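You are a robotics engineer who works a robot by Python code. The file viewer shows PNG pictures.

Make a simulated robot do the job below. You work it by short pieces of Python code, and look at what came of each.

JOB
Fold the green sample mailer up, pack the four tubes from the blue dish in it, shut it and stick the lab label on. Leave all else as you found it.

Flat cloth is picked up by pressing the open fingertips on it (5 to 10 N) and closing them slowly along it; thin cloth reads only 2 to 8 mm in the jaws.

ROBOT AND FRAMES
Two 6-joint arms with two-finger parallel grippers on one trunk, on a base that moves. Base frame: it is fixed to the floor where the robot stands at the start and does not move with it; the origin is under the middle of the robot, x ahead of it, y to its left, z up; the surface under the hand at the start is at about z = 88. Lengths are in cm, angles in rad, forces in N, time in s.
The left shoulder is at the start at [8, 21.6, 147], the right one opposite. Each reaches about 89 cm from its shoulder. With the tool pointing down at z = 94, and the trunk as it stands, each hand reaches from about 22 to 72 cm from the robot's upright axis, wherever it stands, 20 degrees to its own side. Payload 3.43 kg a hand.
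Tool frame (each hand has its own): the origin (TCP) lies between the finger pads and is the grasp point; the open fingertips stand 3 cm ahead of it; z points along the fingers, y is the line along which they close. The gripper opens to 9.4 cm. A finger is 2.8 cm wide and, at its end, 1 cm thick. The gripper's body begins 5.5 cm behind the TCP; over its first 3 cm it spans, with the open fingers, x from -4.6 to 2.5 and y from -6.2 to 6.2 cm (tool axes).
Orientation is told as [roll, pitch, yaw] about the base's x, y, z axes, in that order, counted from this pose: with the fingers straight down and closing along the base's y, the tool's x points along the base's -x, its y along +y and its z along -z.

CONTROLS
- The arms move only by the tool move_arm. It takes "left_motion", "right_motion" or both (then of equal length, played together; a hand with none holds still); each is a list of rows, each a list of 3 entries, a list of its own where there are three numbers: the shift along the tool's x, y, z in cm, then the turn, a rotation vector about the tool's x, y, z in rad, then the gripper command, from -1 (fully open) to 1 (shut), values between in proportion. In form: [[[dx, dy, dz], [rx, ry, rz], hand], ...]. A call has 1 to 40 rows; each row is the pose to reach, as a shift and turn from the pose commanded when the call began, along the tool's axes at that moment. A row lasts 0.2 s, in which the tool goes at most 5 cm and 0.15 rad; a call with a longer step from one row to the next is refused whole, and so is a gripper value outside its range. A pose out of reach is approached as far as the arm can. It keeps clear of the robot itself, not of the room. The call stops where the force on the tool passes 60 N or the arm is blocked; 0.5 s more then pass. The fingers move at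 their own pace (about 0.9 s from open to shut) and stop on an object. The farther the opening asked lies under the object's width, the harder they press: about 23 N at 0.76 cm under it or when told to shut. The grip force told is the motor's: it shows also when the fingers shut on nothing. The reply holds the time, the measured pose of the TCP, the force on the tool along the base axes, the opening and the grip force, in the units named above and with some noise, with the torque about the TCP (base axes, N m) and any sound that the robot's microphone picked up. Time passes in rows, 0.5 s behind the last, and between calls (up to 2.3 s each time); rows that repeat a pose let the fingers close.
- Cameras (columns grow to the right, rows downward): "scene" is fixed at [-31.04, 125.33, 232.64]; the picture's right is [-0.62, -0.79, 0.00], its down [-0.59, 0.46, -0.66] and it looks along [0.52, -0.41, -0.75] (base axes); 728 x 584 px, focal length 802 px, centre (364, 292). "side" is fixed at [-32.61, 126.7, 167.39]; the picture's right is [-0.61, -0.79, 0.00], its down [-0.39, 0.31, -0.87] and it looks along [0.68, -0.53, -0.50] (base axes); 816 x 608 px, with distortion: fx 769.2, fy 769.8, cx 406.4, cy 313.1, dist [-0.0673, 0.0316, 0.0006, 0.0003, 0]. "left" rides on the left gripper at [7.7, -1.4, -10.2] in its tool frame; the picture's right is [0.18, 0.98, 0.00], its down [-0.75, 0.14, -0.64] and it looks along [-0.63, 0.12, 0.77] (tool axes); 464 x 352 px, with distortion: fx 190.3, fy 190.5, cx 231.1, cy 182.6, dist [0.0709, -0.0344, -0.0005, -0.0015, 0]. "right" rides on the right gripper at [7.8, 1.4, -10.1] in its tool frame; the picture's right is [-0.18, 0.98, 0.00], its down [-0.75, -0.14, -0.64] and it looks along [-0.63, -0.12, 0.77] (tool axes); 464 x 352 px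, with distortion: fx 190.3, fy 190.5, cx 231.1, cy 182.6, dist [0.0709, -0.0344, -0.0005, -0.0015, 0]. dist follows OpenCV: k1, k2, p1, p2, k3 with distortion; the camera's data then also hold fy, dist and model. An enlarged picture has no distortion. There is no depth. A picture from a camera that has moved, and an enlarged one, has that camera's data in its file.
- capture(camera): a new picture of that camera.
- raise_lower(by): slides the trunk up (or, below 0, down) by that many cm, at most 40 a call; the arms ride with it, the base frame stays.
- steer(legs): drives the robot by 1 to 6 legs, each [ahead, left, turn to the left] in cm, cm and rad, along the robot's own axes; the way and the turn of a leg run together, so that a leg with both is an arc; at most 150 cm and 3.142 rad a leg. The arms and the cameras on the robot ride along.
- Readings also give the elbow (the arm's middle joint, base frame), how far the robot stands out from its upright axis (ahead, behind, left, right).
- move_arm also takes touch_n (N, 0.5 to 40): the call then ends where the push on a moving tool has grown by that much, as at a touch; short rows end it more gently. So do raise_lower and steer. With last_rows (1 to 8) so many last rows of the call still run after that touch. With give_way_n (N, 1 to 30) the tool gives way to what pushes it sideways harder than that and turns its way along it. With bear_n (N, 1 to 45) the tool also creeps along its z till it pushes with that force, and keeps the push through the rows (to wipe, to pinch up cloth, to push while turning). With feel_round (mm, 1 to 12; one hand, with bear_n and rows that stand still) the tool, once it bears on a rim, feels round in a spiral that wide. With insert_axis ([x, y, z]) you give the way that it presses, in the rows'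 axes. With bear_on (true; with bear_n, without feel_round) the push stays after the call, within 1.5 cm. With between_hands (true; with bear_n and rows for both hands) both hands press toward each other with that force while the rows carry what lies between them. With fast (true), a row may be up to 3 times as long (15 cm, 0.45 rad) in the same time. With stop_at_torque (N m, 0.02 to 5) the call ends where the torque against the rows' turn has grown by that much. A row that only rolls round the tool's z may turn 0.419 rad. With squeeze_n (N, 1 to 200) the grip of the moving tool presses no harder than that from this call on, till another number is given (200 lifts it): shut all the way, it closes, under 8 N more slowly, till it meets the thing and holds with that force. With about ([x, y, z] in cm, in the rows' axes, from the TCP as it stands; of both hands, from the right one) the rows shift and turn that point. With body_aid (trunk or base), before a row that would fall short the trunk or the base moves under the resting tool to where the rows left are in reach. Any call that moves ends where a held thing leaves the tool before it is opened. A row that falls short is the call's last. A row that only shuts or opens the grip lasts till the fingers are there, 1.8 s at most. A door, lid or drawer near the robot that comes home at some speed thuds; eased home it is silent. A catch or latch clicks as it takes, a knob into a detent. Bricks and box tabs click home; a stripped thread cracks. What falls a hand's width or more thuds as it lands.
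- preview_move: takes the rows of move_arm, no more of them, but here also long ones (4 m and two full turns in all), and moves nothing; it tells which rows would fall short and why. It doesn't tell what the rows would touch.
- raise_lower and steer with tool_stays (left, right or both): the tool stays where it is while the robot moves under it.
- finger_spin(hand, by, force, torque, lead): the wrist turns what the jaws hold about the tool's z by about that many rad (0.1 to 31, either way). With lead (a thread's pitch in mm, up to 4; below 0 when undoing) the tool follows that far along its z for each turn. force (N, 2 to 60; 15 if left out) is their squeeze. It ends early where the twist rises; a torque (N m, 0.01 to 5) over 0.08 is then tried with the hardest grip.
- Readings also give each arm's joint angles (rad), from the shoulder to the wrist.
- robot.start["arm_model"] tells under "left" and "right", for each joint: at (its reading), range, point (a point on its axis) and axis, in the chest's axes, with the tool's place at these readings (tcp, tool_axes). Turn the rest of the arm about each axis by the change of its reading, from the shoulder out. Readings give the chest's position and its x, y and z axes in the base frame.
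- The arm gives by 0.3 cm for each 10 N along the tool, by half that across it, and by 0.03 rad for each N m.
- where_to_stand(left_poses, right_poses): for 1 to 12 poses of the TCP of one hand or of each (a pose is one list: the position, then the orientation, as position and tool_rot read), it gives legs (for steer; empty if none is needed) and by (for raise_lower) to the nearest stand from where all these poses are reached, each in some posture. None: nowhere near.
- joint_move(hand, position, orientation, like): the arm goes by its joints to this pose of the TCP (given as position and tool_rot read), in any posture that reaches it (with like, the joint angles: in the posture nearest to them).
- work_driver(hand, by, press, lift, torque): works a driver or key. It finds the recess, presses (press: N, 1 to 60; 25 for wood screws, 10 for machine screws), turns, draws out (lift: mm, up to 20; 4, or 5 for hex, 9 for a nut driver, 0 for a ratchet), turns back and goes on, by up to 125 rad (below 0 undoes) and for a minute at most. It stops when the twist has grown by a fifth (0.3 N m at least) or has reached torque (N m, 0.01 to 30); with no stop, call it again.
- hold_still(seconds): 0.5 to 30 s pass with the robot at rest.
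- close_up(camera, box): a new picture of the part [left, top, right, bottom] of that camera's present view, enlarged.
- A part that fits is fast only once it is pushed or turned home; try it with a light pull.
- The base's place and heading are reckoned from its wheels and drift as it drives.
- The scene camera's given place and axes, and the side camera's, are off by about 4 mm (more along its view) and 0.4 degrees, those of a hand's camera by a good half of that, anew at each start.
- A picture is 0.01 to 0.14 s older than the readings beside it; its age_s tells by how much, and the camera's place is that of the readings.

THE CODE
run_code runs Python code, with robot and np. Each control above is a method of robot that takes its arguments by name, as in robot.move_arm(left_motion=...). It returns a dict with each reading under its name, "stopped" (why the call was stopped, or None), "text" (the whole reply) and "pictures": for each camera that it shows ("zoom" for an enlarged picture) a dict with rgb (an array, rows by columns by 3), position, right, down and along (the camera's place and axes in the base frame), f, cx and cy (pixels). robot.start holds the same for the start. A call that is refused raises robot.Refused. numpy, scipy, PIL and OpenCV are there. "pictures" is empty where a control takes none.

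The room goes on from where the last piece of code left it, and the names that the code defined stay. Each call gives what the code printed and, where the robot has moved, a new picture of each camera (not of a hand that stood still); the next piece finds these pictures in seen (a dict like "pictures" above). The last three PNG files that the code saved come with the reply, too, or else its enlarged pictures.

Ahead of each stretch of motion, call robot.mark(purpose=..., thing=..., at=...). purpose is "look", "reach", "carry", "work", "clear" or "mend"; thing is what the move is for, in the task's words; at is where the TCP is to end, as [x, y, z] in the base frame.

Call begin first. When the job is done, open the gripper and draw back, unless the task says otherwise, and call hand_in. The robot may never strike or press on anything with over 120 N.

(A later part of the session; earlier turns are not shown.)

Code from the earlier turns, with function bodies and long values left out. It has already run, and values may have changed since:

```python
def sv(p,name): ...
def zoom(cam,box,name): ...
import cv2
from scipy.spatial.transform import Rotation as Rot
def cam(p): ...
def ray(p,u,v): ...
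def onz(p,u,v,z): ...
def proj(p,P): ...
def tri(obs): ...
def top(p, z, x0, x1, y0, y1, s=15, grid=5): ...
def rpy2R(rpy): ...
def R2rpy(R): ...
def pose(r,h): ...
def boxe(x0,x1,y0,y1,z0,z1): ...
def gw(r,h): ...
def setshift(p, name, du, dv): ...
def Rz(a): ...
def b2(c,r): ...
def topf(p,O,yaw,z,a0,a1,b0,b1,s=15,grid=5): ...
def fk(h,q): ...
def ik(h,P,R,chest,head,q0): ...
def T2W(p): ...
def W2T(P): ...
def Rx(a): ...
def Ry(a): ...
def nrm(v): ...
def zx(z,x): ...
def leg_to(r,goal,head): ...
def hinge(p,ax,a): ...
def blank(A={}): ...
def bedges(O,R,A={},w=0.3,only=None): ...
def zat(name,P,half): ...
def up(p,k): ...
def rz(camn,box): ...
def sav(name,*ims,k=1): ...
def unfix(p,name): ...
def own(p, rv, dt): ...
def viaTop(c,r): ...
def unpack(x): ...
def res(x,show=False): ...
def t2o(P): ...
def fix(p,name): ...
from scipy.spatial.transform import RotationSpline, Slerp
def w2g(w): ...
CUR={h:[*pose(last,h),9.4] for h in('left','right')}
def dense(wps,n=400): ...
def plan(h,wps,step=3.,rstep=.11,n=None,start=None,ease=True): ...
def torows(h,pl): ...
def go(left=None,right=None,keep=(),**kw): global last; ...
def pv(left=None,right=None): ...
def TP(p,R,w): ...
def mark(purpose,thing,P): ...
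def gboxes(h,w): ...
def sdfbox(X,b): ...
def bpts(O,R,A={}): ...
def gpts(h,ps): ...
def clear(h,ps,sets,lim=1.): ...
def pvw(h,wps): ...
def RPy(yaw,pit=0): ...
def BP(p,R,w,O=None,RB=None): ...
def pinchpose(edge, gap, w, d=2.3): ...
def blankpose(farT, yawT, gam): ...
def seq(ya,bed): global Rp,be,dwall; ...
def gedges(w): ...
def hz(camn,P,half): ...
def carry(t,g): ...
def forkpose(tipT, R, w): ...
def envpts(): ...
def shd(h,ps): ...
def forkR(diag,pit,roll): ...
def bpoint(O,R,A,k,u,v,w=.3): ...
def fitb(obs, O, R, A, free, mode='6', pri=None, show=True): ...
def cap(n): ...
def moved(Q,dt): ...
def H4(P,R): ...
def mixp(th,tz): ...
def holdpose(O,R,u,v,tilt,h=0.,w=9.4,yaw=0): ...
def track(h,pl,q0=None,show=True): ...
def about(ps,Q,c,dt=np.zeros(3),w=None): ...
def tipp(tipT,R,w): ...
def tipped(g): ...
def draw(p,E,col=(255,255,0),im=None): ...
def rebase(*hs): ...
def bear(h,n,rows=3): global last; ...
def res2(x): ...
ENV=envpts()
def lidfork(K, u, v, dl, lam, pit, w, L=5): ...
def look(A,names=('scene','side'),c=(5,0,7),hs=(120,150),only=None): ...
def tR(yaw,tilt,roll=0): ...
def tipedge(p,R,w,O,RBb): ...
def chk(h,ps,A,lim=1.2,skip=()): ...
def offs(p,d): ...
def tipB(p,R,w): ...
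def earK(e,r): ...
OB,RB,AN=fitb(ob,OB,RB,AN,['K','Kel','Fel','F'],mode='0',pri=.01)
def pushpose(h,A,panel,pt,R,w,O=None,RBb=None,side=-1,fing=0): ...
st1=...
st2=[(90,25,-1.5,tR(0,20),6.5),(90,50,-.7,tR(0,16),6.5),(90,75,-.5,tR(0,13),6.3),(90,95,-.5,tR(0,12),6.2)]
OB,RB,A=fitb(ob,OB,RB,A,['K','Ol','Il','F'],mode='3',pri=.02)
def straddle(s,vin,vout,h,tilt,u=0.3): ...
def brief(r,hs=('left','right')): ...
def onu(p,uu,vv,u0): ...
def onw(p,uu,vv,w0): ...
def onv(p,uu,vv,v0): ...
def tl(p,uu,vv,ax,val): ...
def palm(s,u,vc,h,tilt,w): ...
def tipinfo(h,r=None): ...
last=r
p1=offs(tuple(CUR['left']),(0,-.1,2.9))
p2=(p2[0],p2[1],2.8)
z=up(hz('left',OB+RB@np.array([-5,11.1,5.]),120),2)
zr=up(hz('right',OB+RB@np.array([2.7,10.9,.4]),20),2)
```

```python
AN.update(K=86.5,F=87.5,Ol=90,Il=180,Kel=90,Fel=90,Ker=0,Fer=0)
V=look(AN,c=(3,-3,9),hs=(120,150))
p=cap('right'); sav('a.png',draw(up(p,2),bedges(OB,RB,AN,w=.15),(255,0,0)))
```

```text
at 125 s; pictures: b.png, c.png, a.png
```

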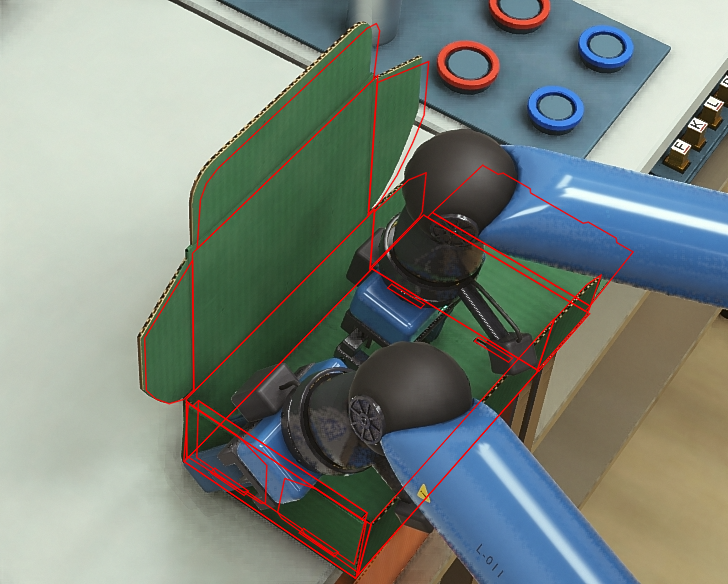

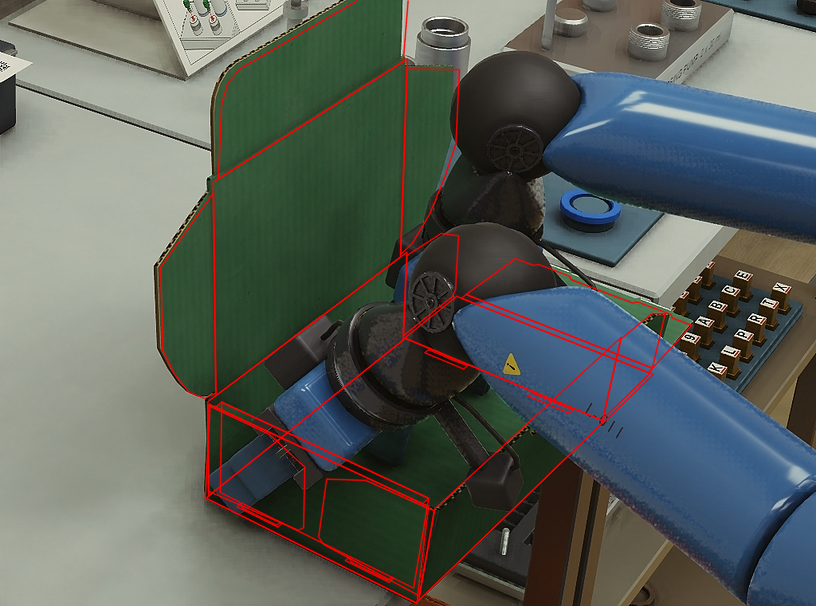

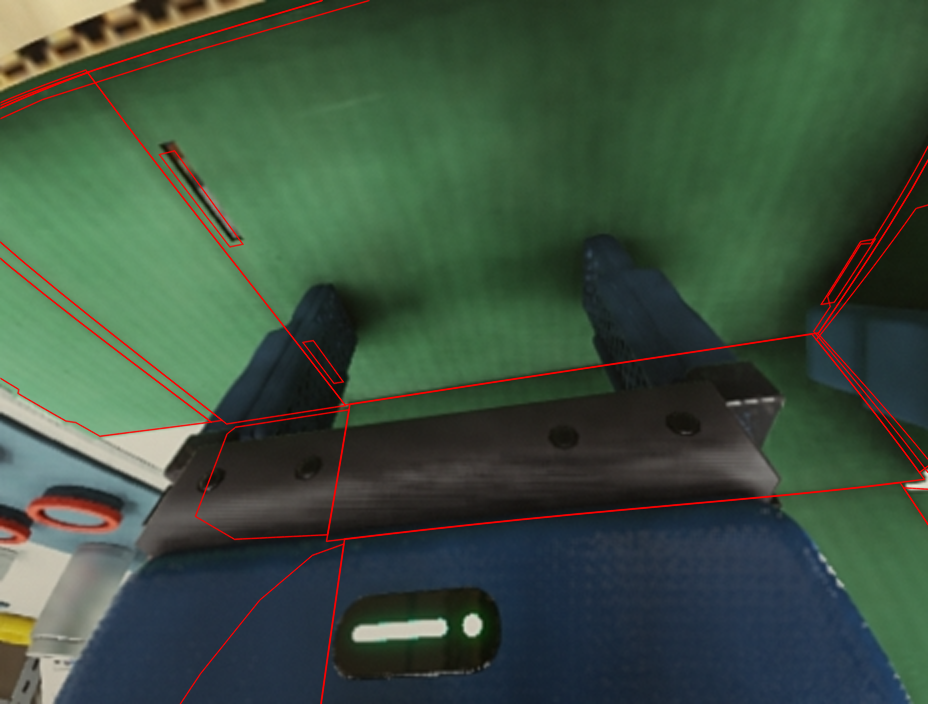

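```python
AN['K']=85.3; OB=OB+RB@np.array([-.12,0,0])
MM=np.diag([1.,-1,1])
def mir(p): return (OB+RB@(MM@(RB.T@(p[0]-OB))), RB@MM@RB.T@p[1]@MM, p[2])
def mA(A): return {(k[:-1]+{'l':'r','r':'l'}[k[-1]] if len(k)>1 and k[-1] in 'lr' else k):v for k,v in A.items()}
def rpush(A,panel,pt,R,w,**kw): return mir(pushpose('left',mA(A),panel,pt,R,w,**kw))
def fe(e): return rpush({**AN,'Fer':e},'Fel',(-10.2,16.5),tR(-8-e*.5,32-e*.03),0)
def ke(e): return rpush({**AN,'Fer':89,'Ker':e},'Kel',(10.3,11.32+5.1-.6*e/135),forkR(-6+e*.15,46+e*.06,0),0)
def tipb(p): return (RB.T@(p[0]+p[1][:,2]*3-OB)).round(1)
def pairchk(pl,pr,A,lim=1.):
    N=max(len(pl),len(pr)); pl=pl+[pl[-1]]*(N-len(pl)); pr=pr+[pr[-1]]*(N-len(pr))
    for i,(a,b) in enumerate(zip(pl,pr)):
        S=bpts(OB,RB,A); S['env']=ENV
        ca=clear('left',a,{**S,'other':gpts('right',b)},lim); cb=clear('right',b,S,lim)
        print(i,'L',tipb(a),round(a[2],1),ca,'R',tipb(b),round(b[2],1),cb)
rebase('left','right')
hl=holdpose(OB,RB,0,3.7,10,h=.45)
L1=[palm(1,1.,11.2,6.5,26,3.),palm(1,-.2,10.5,9.,18,4.),holdpose(OB,RB,0,6.,12,h=8.6,w=7.5),holdpose(OB,RB,0,3.8,10,h=5.5),hl]
f0=fe(0)
R1=[holdpose(OB,RB,0,-3.9,10,h=4.5,w=8),holdpose(OB,RB,-1.5,-7,15,h=8.8,w=5,yaw=2),mir(tipB((-6.5,13.,9.6),tR(-5,24),2)),mir(tipB((-10.2,16,7),tR(-8,30),0)),offs(f0,(-1.2,0,0))]
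pl=plan('left',L1,step=3.2,n=13); pr=plan('right',R1,step=3.4,n=13)
pairchk(pl,pr,AN); pv(left=pl,right=pr)
for e in (0,30,60,90,112,135): print(e,tipb(fe(e)),round(shd('right',fe(e)),1))
```

```text
0 L [ 4.4 11.3  3.4] 2.8 ['Ol/tipP:1.0', 'Sl/finM:0.9', 'Il/finM:0.9'] R [ 1.3 -3.8  1.9] 9.0 []
1 L [ 3.3 11.3  5.1] 2.9 ['Sl/tipM:0.9', 'Il/tipM:0.9'] R [ 1.3 -3.9  4.5] 8.2 []
2 L [ 2.4 11.2  6.6] 3.0 ['Ol/tipP:1.0', 'Sl/tipP:1.0'] R [ 1.1 -4.5  7. ] 7.0 []
3 L [ 1.8 11.1  8.1] 3.3 [] R [ 0.3 -6.   9. ] 5.7 []
4 L [ 1.2 10.7  9.3] 3.8 [] R [-1.  -8.   9.5] 4.4 []
5 L [1.  9.3 9.4] 5.2 [] R [-2.8 -9.8  9.5] 3.6 []
6 L [1.2 7.3 9.3] 6.5 [] R [ -4.7 -11.5   9.6] 2.8 []
7 L [1.3 5.4 8.9] 7.9 [] R [ -6.6 -13.1   9.6] 1.9 []
8 L [1.3 4.1 7.2] 8.8 [] R [ -8.5 -14.6   9. ] 1.1 []
9 L [1.3 3.8 5.3] 9.4 ['Sl/finP:0.9', 'Il/finP:0.9'] R [-10.1 -15.9   7.5] 0.3 []
10 L [1.3 3.7 3.2] 9.4 ['Sl/finP:0.9', 'Il/finP:0.9'] R [-10.2 -16.1   5. ] 0.0 []
11 L [1.3 3.7 1.7] 9.4 ['Sl/finP:0.9', 'Il/finP:0.9'] R [-10.2 -16.2   3.1] 0.0 []
12 L [1.3 3.7 1. ] 9.4 ['base/tipP:0.5', 'Sl/finP:0.9', 'Il/finP:0.9', 'table:0.7'] R [-10.2 -16.2   2.2] 0.0 []
13 rows: every row is in reach
0 [ -9.  -16.2   2.2] 40.0
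30 [ -6.1 -16.8   2.3] 41.1
60 [ -3.5 -15.5   2.4] 43.1
90 [ -2.3 -13.    2.5] 44.9
112 [ -2.3 -11.    2.5] 46.0
135 [-3.1 -9.2  2.4] 46.9
at 125 s; pictures: scene, side
```

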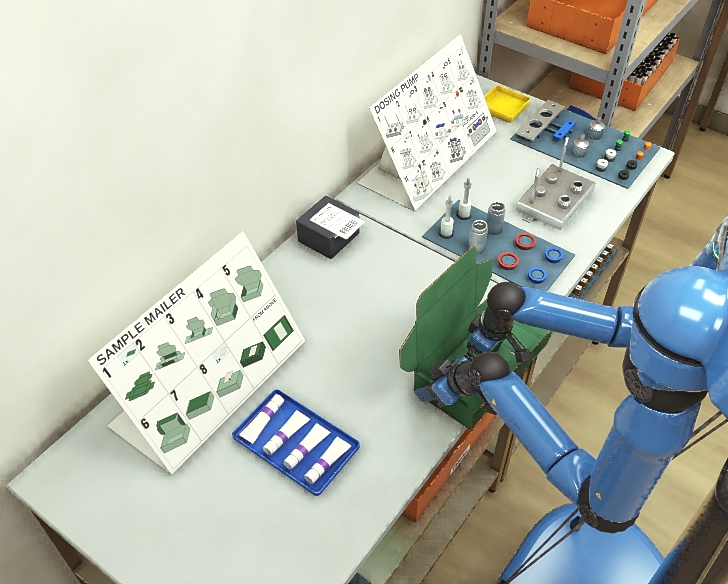

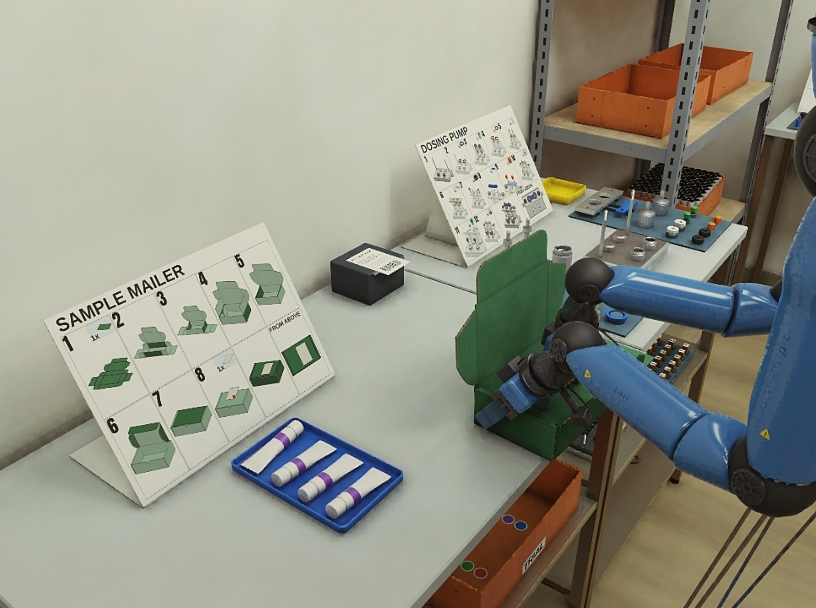

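```python
CUR['right'][0]=CUR['right'][0]-np.array([0,0,.45])
hl=holdpose(OB,RB,0,3.4,10,h=.45); L1[-2]=holdpose(OB,RB,0,3.5,10,h=5.5); L1[-1]=hl
pl=plan('left',L1,step=3.2,n=13); pr=plan('right',R1,step=3.4,n=13)
mark('reach','right front ear of the mailer (other hand holds the floor)',R1[-1][0])
r=go(left=pl,right=pr); rebase('left','right')
print(tipinfo('left'),tipb(CUR['right']))
mark('work','mailer: hold its floor down',hl[0])
r=bear('left',24); rebase('right'); print(tipinfo('left'),tipb(CUR['right']))
V=look(AN,c=(1,-5,6),hs=(100,130))
```

```text
left err 0.39 0.003
right err 0.83 0.013
stopped: None
left T [ 6.19 -0.85  3.68] z [ 0.17 -0.01 -0.98] F [-0.3  0.5 -0.4] M [-0.03 -0.    0.03] w 9.36 g 0.0 q [-0.508, 0.108, 0.0, 1.595, -0.079, -1.545, 0.449]
right T [ -7.81 -20.35   3.96] z [ 0.53  0.05 -0.85] F [ 0.6 -0.3  0. ] M [-0.01  0.01  0.01] w 0.0 g 18.1 q [-0.229, -0.6, 0.0, 2.11, -0.082, -0.956, 0.159]
[0.05 3.7  0.49] [-10.2 -16.5   1.4]
stopped: None
left T [ 6.02 -1.07  3.52] z [ 0.18 -0.01 -0.98] F [-0.7  3.7 23.2] M [ 0.05  0.21 -0.01] w 9.32 g 0.0 q [-0.506, 0.11, 0.0, 1.581, -0.079, -1.529, 0.449]
right T [ -8.07 -20.16   4.15] z [ 0.53  0.05 -0.85] F [ 0.   0.8 -0.3] M [-0.02  0.01  0.01] w 0.0 g 18.1 q [-0.229, -0.6, 0.0, 2.107, -0.082, -0.955, 0.161]
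  > left_mean force: [-0.71, 1.17, 12.05]
  > left_still pressing with: 24
  > right_mean force: [0.46, -0.12, -0.01]
[-0.08  3.45  0.33] [-10.5 -16.3   1.6]
at 129 s; pictures: scene, right, left, side, b.png, c.png
```

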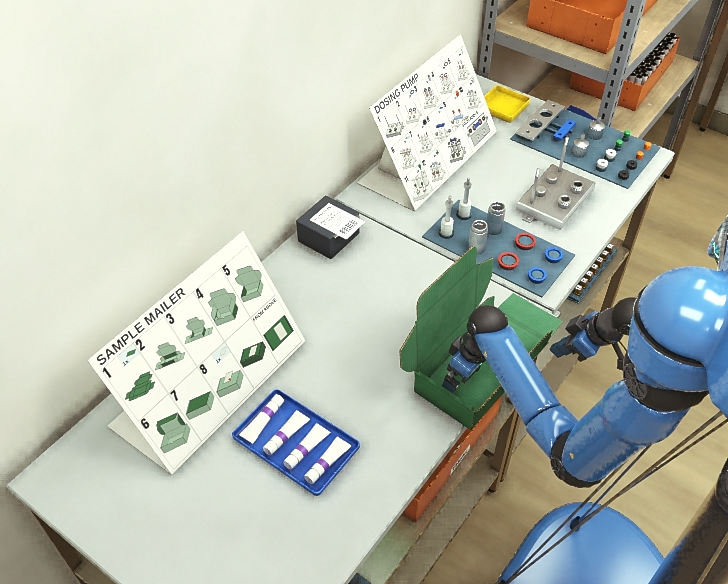

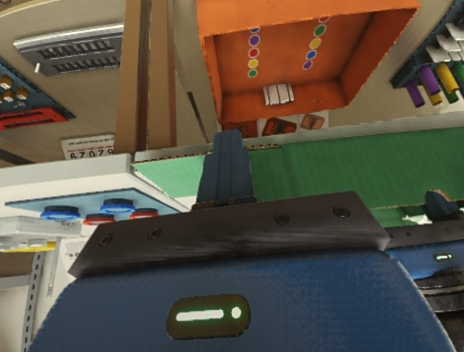

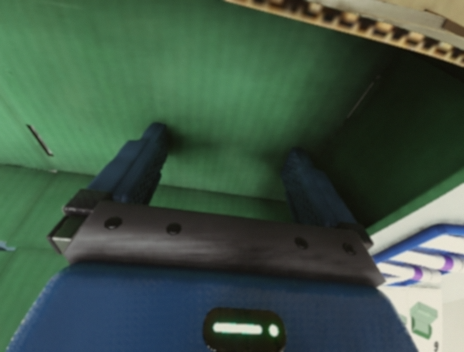

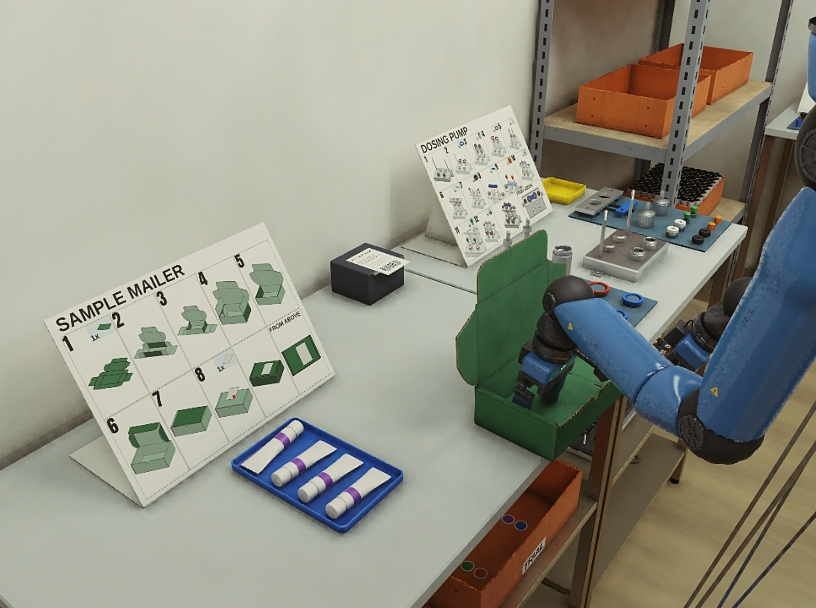

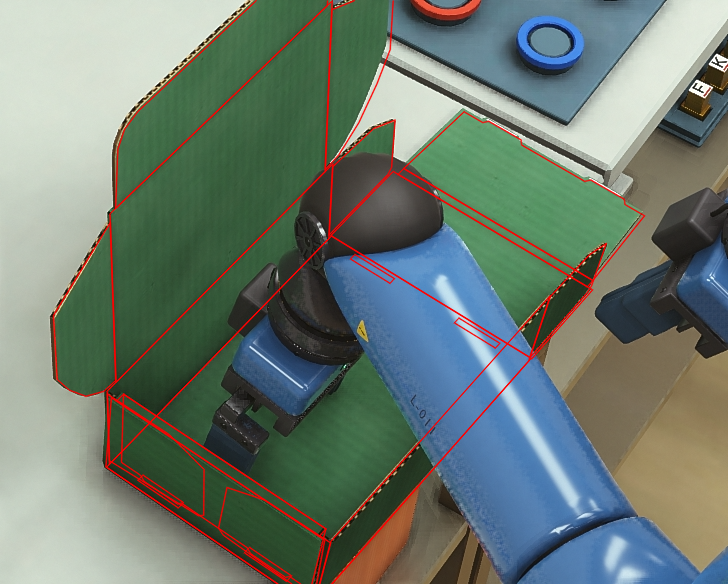

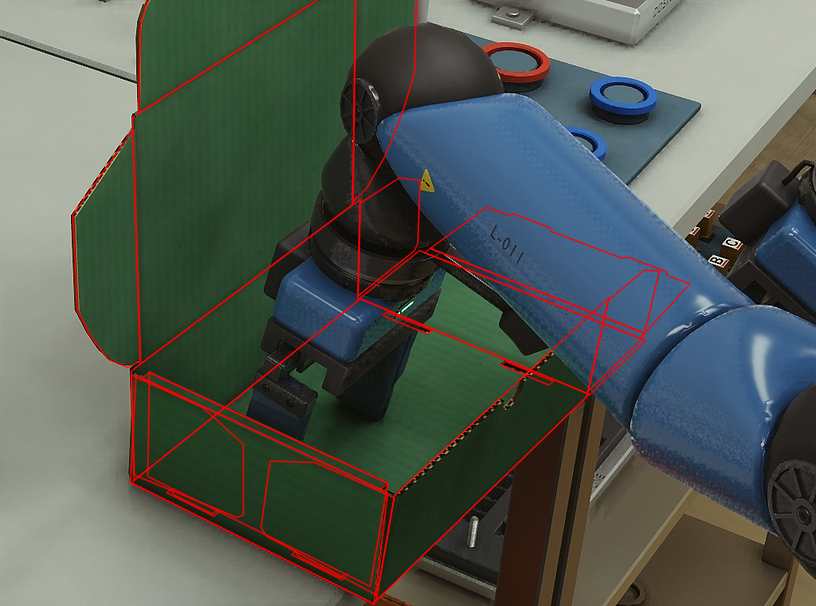

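```python
ES=(0,30,60,90,112,136)
W1=[fe(e) for e in ES]
for e,p in zip(ES,W1): print('F',e,tipb(p),chk('right',p,{**AN,'Fer':e},1.))
k0=ke(0)
def slp(a,b,t): return Slerp([0,1],Rot.from_matrix([a,b]))(t).as_matrix()
Ra=fe(136)[1]; Rk=k0[1]
def tB(p,Rw,w=0): return (OB+RB@np.array(p,float)-Rw[:,2]*3,Rw,w)
TR=[tB((-1.8,-13.5,3.),slp(Ra,Rk,.1)),tB((2.5,-19,3.6),slp(Ra,Rk,.45)),tB((7.8,-21,3.8),slp(Ra,Rk,.8)),tB((10.6,-19,3.4),slp(Ra,Rk,.97)),offs(k0,(.8,0,0))]
W2=[ke(e) for e in (0,30,60,90,112,137)]
for e,p in zip((0,30,60,90,112,137),W2): print('K',e,tipb(p),chk('right',p,{**AN,'Fer':89,'Ker':e},1.),round(shd('right',p),1))
p1=plan('right',W1,step=2.2); p2=plan('right',TR,step=3.4,rstep=.13,start=W1[-1]); p3=plan('right',W2,step=2.2,start=TR[-1])
for p in p2: print(tipb(p),chk('right',p,{**AN,'Fer':89},1.2))
print(len(p1),len(p2),len(p3)); print(robot.preview_move(right_motion=torows('right',p1+p2+p3))['text'])
```

```text
F 0 [ -9.  -16.2   2.2] ['Fer/tipM:0.1']
F 30 [ -6.1 -16.8   2.3] ['Fer/tipP:0.1']
F 60 [ -3.5 -15.5   2.4] ['Fer/tipP:0.1']
F 90 [ -2.3 -13.    2.5] ['Fer/tipP:0.1']
F 112 [ -2.3 -11.    2.5] ['Fer/tipP:0.1']
F 136 [-3.2 -9.1  2.4] ['Fer/tipP:0.1']
K 0 [  9.4 -16.6   2.6] ['Ker/finP:0.0'] 62.4
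K 30 [  6.7 -16.4   2.5] ['Ker/tipP:0.1'] 59.0
K 60 [  4.9 -14.7   2.7] ['Ker/tipP:0.2', 'Dr/body:0.8'] 56.1
K 90 [  3.7 -12.4   2.8] ['Ker/tipP:0.0'] 53.7
K 112 [  2.2 -10.4   2.7] ['Ker/tipP:0.1'] 51.7
K 137 [ 3.  -8.6  2.7] ['Ker/tipP:0.0'] 51.5
[ -2.8 -10.6   2.6] ['Fer/finP:-0.7']
[ -1.8 -13.6   3. ] ['Fer/tipP:0.6']
[ -0.6 -15.6   3.2] []
[  0.4 -17.2   3.4] []
[  1.6 -18.4   3.5] []
[  2.9 -19.2   3.6] []
[  4.3 -19.9   3.7] []
[  5.7 -20.5   3.7] []
[  7.2 -20.9   3.8] []
[  8.6 -20.8   3.8] []
[ 10.2 -19.7   3.6] ['Ker/tipP:1.1']
[ 10.6 -17.6   3. ] []
[ 10.2 -16.6   2.6] ['Ker/finP:0.8']
14 13 8
every row is in reach
at 129 s; pictures: scene, side
```

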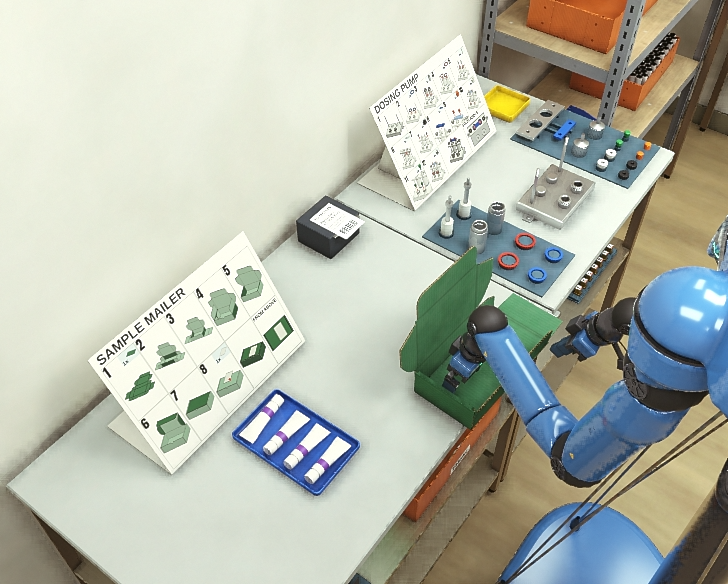

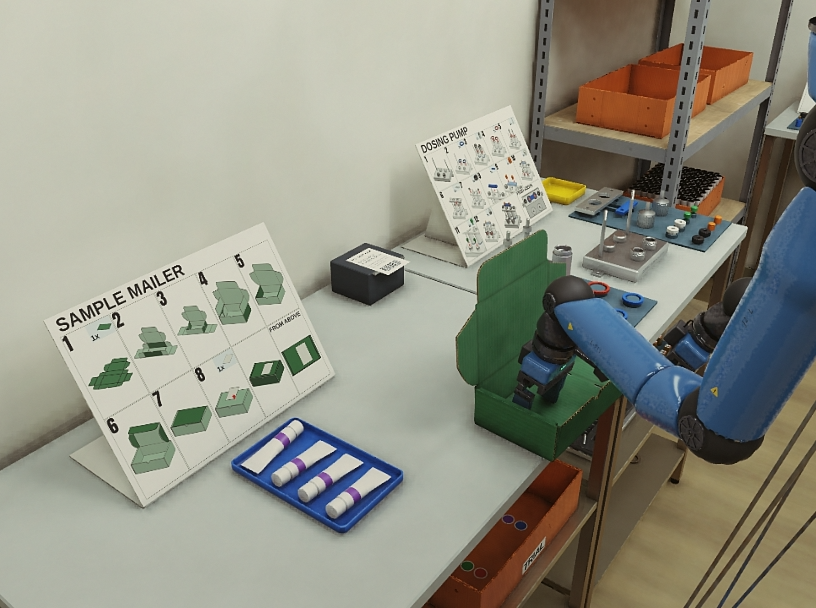

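```python
mark('work','right front ear of the mailer',W1[-1][0])
r=go(right=p1)
mark('reach','right back ear of the mailer',TR[-1][0])
r=go(right=plan('right',TR,step=3.4,rstep=.13)); rebase('right'); print(tipb(CUR['right']))
AN['Fer']=89
V=look(AN,c=(1,-8,6),hs=(80,110))
p=cap('left'); sav('a.png',draw(up(p,2),bedges(OB,RB,AN,w=.15),(255,0,0)))
```

```text
right err 0.41 0.008
stopped: None
left T [ 6.03 -1.07  3.51] z [ 0.18 -0.01 -0.98] F [-2.1  3.5 24.2] M [ 0.08  0.29 -0.04] w 9.32 g 0.0 q [-0.504, 0.112, 0.0, 1.581, -0.077, -1.532, 0.447]
right T [  1.18 -14.83   4.86] z [ 0.15  0.44 -0.89] F [-0.  -1.1  0.3] M [ 0.01  0.01 -0.01] w 0.0 g 18.6 q [-0.024, -0.136, 0.0, 1.834, 0.456, -1.536, -1.222]
  > left_still pressing with: 24
right err 0.26 0.006
stopped: None
left T [ 6.04 -1.08  3.51] z [ 0.18 -0.01 -0.98] F [-0.9  2.5 24.6] M [ 0.03  0.24 -0.04] w 9.32 g 0.1 q [-0.506, 0.112, 0.0, 1.581, -0.077, -1.532, 0.447]
right T [ 14.45 -23.78   4.69] z [-0.02  0.69 -0.72] F [-0.2  0.3 -0.6] M [-0.01 -0.01  0.03] w 0.0 g 17.8 q [0.267, 0.436, 0.0, 0.983, 0.724, -1.677, -0.342]
  > left_still pressing with: 24
[ 10.4 -16.6   2.5]
at 136 s; pictures: scene, right, side, b.png, c.png, a.png
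```

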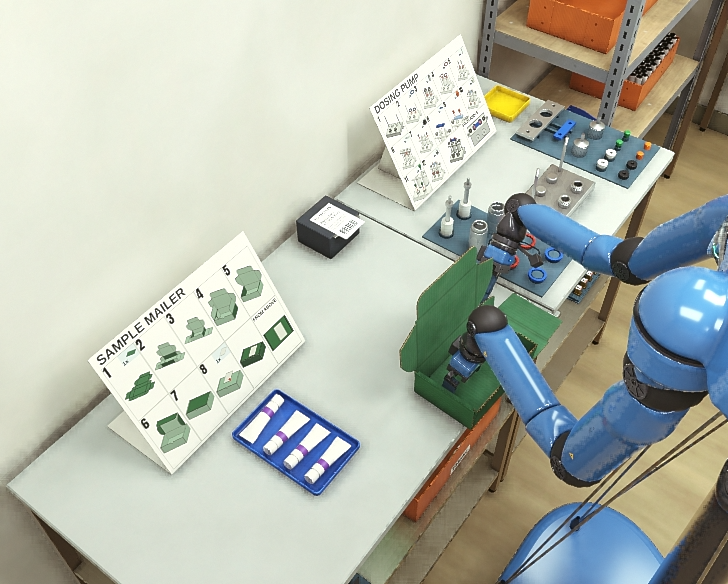

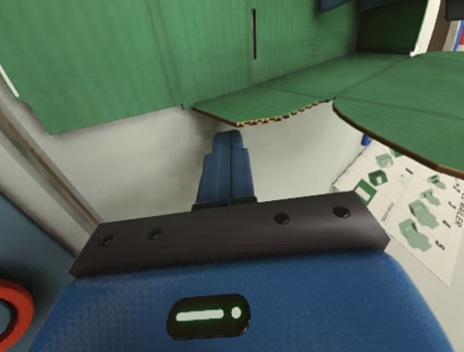

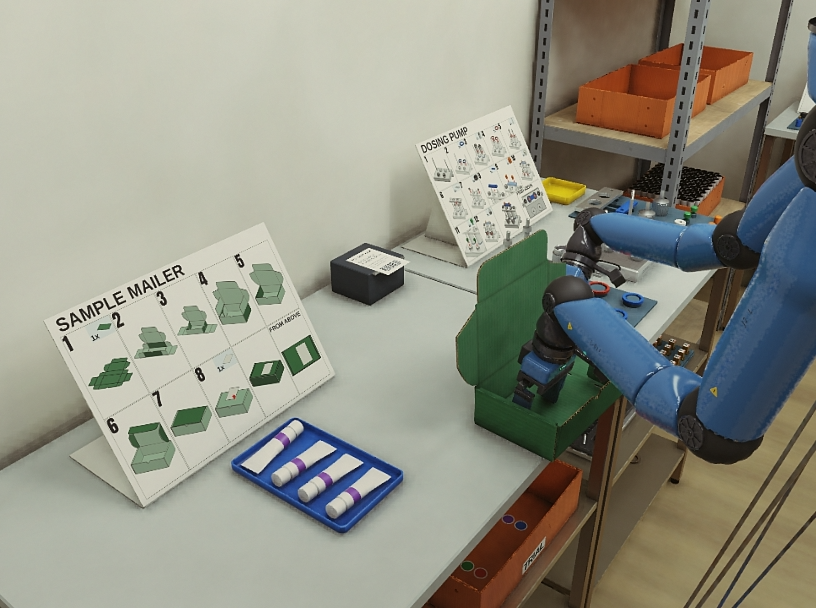

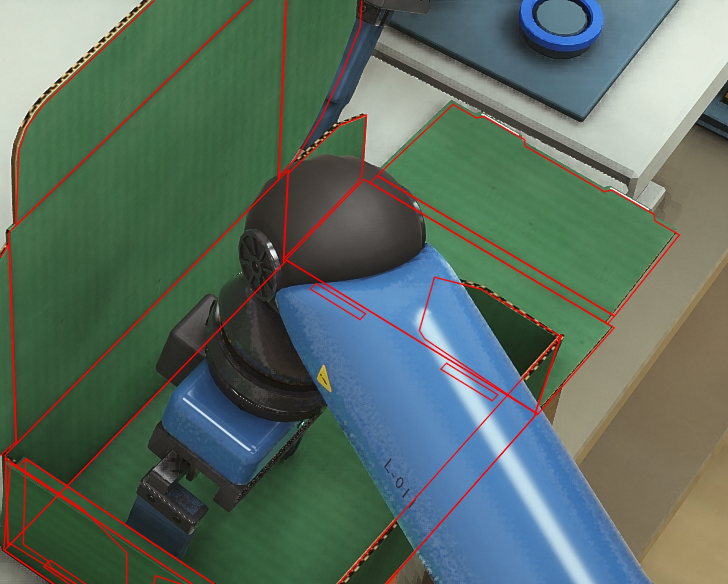

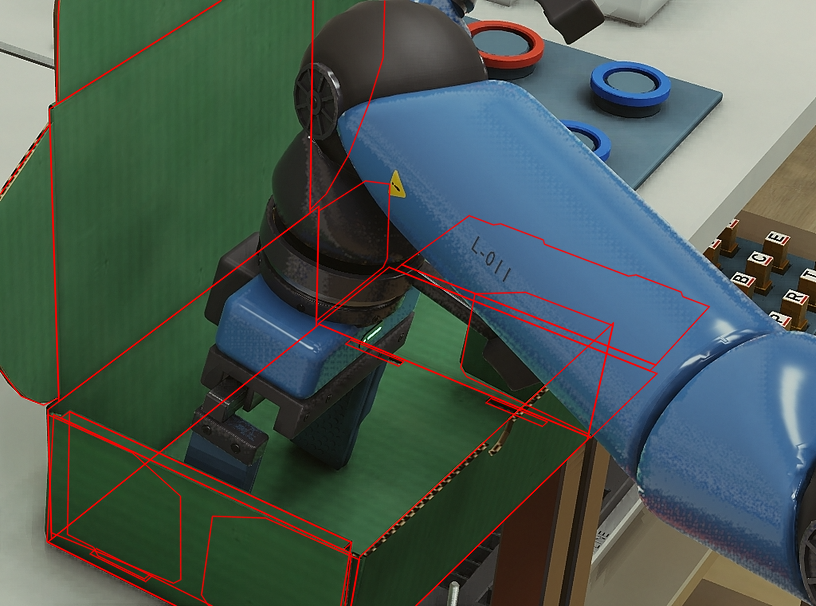

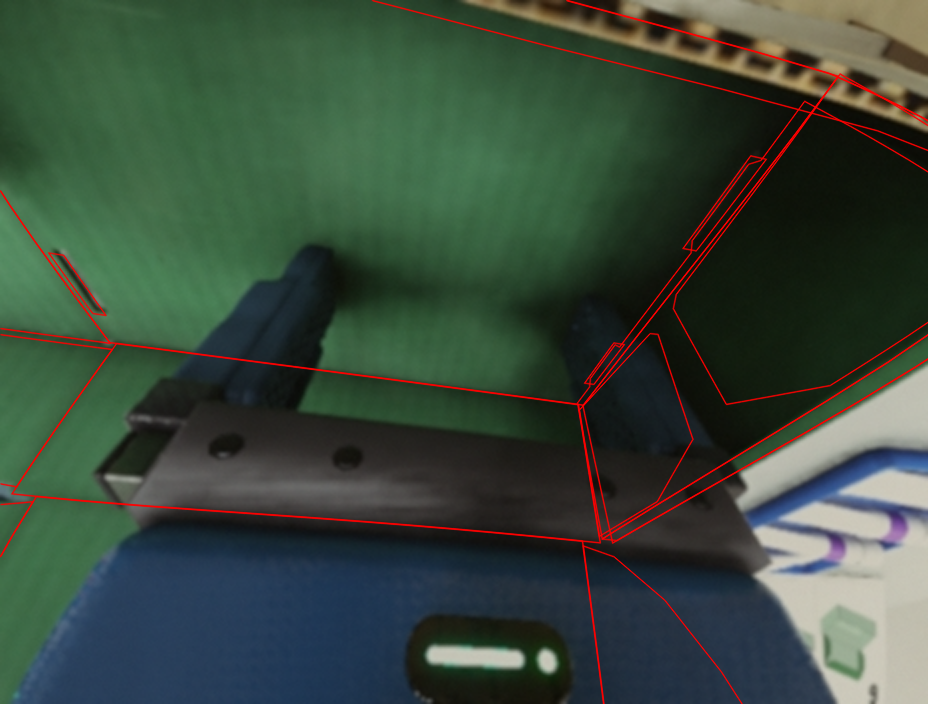

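```python
print([(a[0],a[1],a[2],a[4]) for a in st1],[(a[0],a[1],a[2],a[4]) for a in st2])
A1={**AN,'Ker':89}
def sl(a,v): return rpush({**A1,'Or':a[0],'Ir':a[1]},'Il',(a[2],v),a[3],a[4],fing=-1)
S1=[sl(a,23.6) for a in st1]; S2=[sl(a,24) for a in st2]
for a,p in zip(list(st1)+list(st2),S1+S2): print(a[:2],tipb(p),W2T(p[0]+p[1][:,2]*3).round(1),chk('right',p,{**A1,'Or':a[0],'Ir':a[1]},1.),round(shd('right',p),1))
print('edge',W2T(bpoint(OB,RB,A1,'Ir',(-7,-23.6))) if 0 else W2T(OB+RB@np.array([-7,-23.6,0])))
Ra=W2[-1][1]; s0=offs(S1[0],(-2.4,0,-.45)); Rk=s0[1]
TR2=[tB((2.6,-13.6,3.2),slp(Ra,Rk,.08)),tB((-2,-19.5,3.8),slp(Ra,Rk,.45)),tB((-8,-22.8,3.),slp(Ra,Rk,.85)),offs(s0,(-.8,0,1.8)),s0]
p3=plan('right',W2,step=2.2); p4=plan('right',TR2,step=3.4,rstep=.13,start=W2[-1])
for p in p4: print(tipb(p),chk('right',p,A1,1.2))
print(robot.preview_move(right_motion=torows('right',p3+p4+S1+S2))['text'])
```

```text
[(0, 0, -5.75, 0), (10, 8, -5.4, 0), (30, 8, -4.6, 0), (55, 8, -4.3, 1.5), (75, 8, -4, 4), (88, 8, -3, 6)] [(90, 25, -1.5, 6.5), (90, 50, -0.7, 6.5), (90, 75, -0.5, 6.3), (90, 95, -0.5, 6.2)]
(0, 0) [ -6.6 -24.1  -2.1] [ -3.1 -28.1  -2.1] ['Ir/tipP:-0.0'] 47.9
(10, 8) [ -6.2 -24.5   0.5] [ -2.8 -28.5   0.5] ['Ir/tipP:-0.0'] 45.5
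(30, 8) [ -5.4 -23.8   4.2] [ -1.9 -27.8   4.2] ['Ir/finP:-0.0'] 41.8
(55, 8) [ -4.9 -21.1   8.7] [ -1.2 -25.1   8.7] ['Ir/finP:0.0'] 36.8
(75, 8) [ -4.4 -17.9  11.1] [ -0.5 -22.   11.1] ['Ir/finP:-0.0'] 34.1
(88, 8) [ -2.8 -15.7  12.2] [  1.3 -20.   12.2] ['Ir/finP:0.0'] 34.8
(90, 25) [ -0.7 -13.9  12.5] [  3.5 -18.3  12.5] ['Ir/tipP:0.0'] 37.5
(90, 50) [  0.4 -12.   11.3] [  4.6 -16.5  11.3] ['Ir/tipP:0.1'] 40.3
(90, 75) [  0.6 -10.6   9.4] [  5.  -15.1   9.4] ['Ir/tipP:0.1'] 42.7
(90, 95) [ 0.6 -9.9  7.6] [  5.  -14.4   7.6] ['Ir/tipP:0.1'] 44.3
edge [ -3.47715701 -27.546638     0.        ]
[  3.  -10.2   2.9] ['Ker/finP:-0.9']
[  2.6 -13.4   3.2] ['Ker/tipP:0.7']
[  1.5 -16.    3.4] []
[  0.  -17.7   3.6] []
[ -1.5 -19.1   3.8] []
[ -3.1 -20.3   3.8] []
[ -4.9 -21.2   3.7] []
[ -6.7 -22.1   3.4] []
[ -8.3 -23.    2.8] []
[ -9.5 -23.9   0.6] []
[ -9.6 -24.1  -1.6] []
[ -9.  -24.1  -2.5] []
right hand would fall short: row 17, 18, 19, 20, 22, 23 (row 17: the arm would meet the robot's body; short by 1.5 cm and 0.087 rad; another posture of the arm reaches the last pose; with body_aid the robot looks for a place from which the rows are in reach)
at 136 s; pictures: scene, side
```

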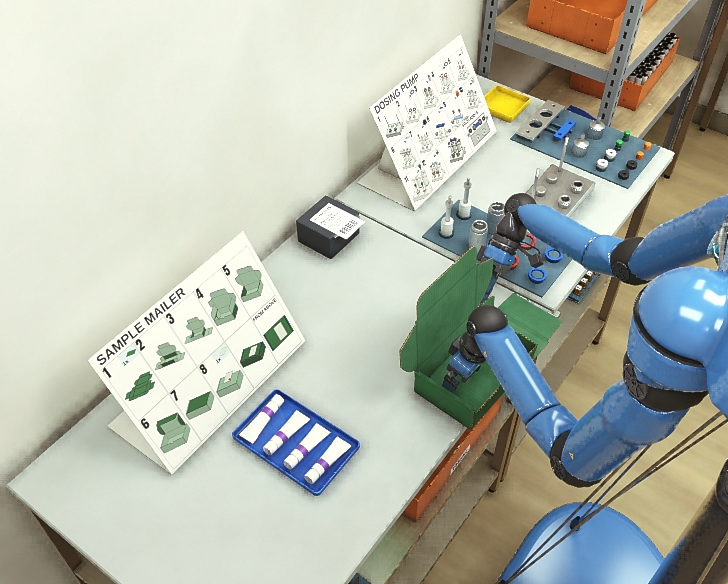

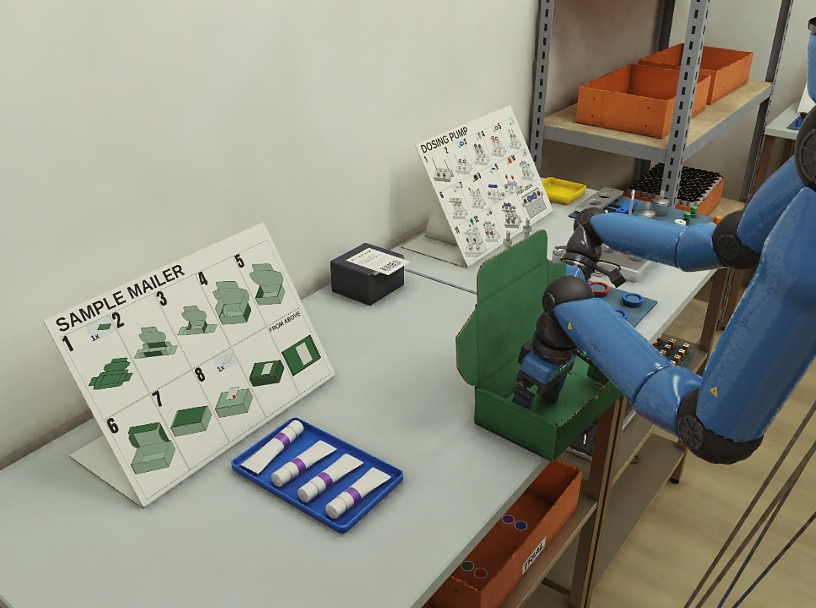

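```python
def mk(y,t):
    st=[(0,0,-5.75,tR(y,t),0),(10,8,-5.4,tR(y,t),0),(30,8,-4.6,tR(y*.6-3,t-3),0),(55,8,-4.3,tR(y*.2-8,t-9),1.5),(75,8,-4,tR(-8,35),4),(88,8,-3,tR(-3,27),6)]
    S1=[sl(a,23.6) for a in st]; s0=offs(S1[0],(-2.2,0,-.45)); Rk=s0[1]
    TR2=[tB((2.6,-13.6,3.2),slp(Ra,Rk,.08)),tB((-2,-19.5,3.8),slp(Ra,Rk,.4)),tB((-7.8,-22.8,2.6),slp(Ra,Rk,.75)),tB(tipb(s0)+[-.6,0,1.7],slp(Ra,Rk,.93)),s0]
    return st,S1,TR2
for y,t in [(0,46),(8,50),(15,50),(10,46),(20,52),(-15,50)]:
    st,S1,TR2=mk(y,t); p4=plan('right',TR2,step=3.4,rstep=.13,start=W2[-1])
    print(y,t,tipb(S1[0]),robot.preview_move(right_motion=torows('right',p3+p4+S1+S2))['text'][:130])
```

```text
0 46 [ -6.7 -24.1  -2.2] right hand would fall short: row 16, 17, 18, 19 (row 16: the arm would meet the robot's body; short by 1.4 cm and 0.07 rad; anothe
8 50 [ -6.7 -24.   -2.2] every row is in reach
15 50 [ -6.7 -23.9  -2.3] every row is in reach
10 46 [ -6.8 -23.9  -2.3] every row is in reach
20 52 [ -6.7 -23.8  -2.2] every row is in reach
-15 50 [ -6.5 -24.3  -2.2] right hand would fall short: row 15, 16, 17, 18, 19, 20, 21, 22, 23 (row 15: the arm would meet the robot's body; short by 1.7 cm
at 136 s; pictures: scene, side
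```

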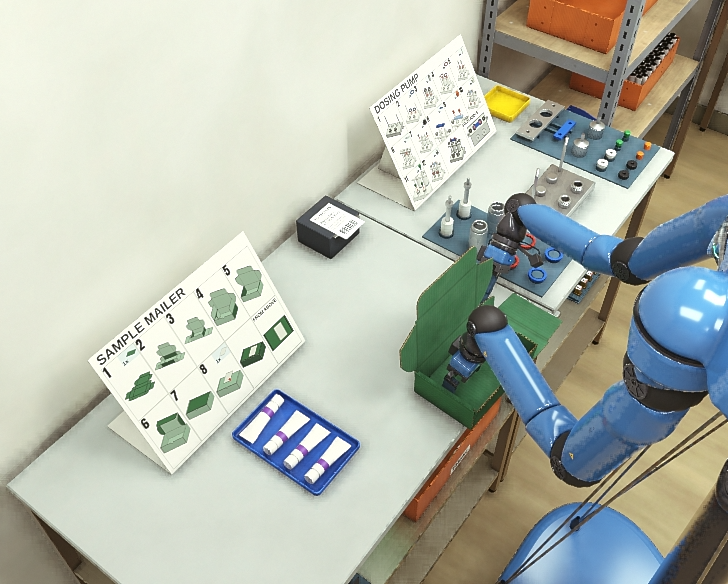

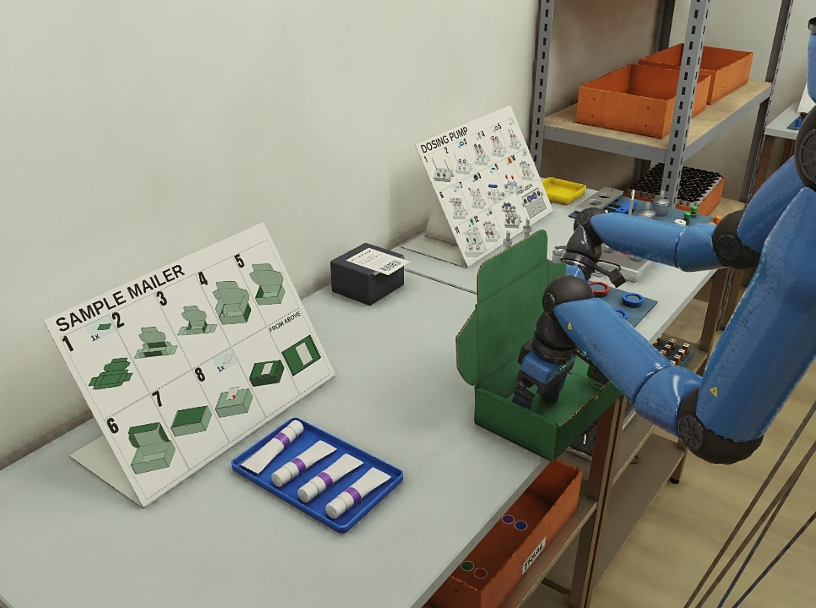

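```python
st,S1,TR2=mk(12,51)
mark('work','right back ear of the mailer',W2[-1][0])
r=go(right=plan('right',W2,step=2.2))
mark('reach','right side wall of the mailer',TR2[-1][0])
p4=plan('right',TR2,step=3.4,rstep=.13)
t=robot.preview_move(right_motion=torows('right',p4))['text']; print(t)
if t.startswith('every'):
    r=go(right=p4); rebase('right'); print(tipb(CUR['right']))
AN['Ker']=89
V=look(AN,c=(1,-8,6),hs=(80,110))
p=cap('right'); sav('a.png',draw(up(p,2),bedges(OB,RB,AN,w=.15),(255,0,0)))
```

```text
right err 0.25 0.005
stopped: None
left T [ 6.04 -1.08  3.51] z [ 0.18 -0.01 -0.98] F [-0.5  1.9 23. ] M [ 0.07  0.27 -0.03] w 9.32 g 0.1 q [-0.506, 0.112, 0.0, 1.581, -0.077, -1.532, 0.447]
right T [  6.84 -14.89   5.32] z [ 0.18  0.56 -0.81] F [-2.6  0.7  0.7] M [-0.05  0.02  0.  ] w 0.0 g 18.3 q [0.045, -0.002, 0.0, 1.656, 0.606, -1.491, 0.265]
  > left_still pressing with: 24
every row is in reach
right err 0.53 0.008
stopped: None
left T [ 6.04 -1.08  3.51] z [ 0.18 -0.01 -0.98] F [-1.1  2.3 24.4] M [0.06 0.21 0.01] w 9.32 g 0.0 q [-0.506, 0.112, 0.0, 1.581, -0.077, -1.532, 0.447]
right T [ -8.15 -27.08  -0.78] z [ 0.75 -0.21 -0.63] F [-0.4  0.3  1.1] M [-0.05 -0.01 -0.02] w 0.0 g 17.9 q [-0.157, -0.641, 0.0, 1.817, -0.78, -0.457, 1.004]
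  > left_still pressing with: 24
[ -9.4 -23.9  -2.7]
at 141 s; pictures: scene, right, side, b.png, c.png, a.png
```

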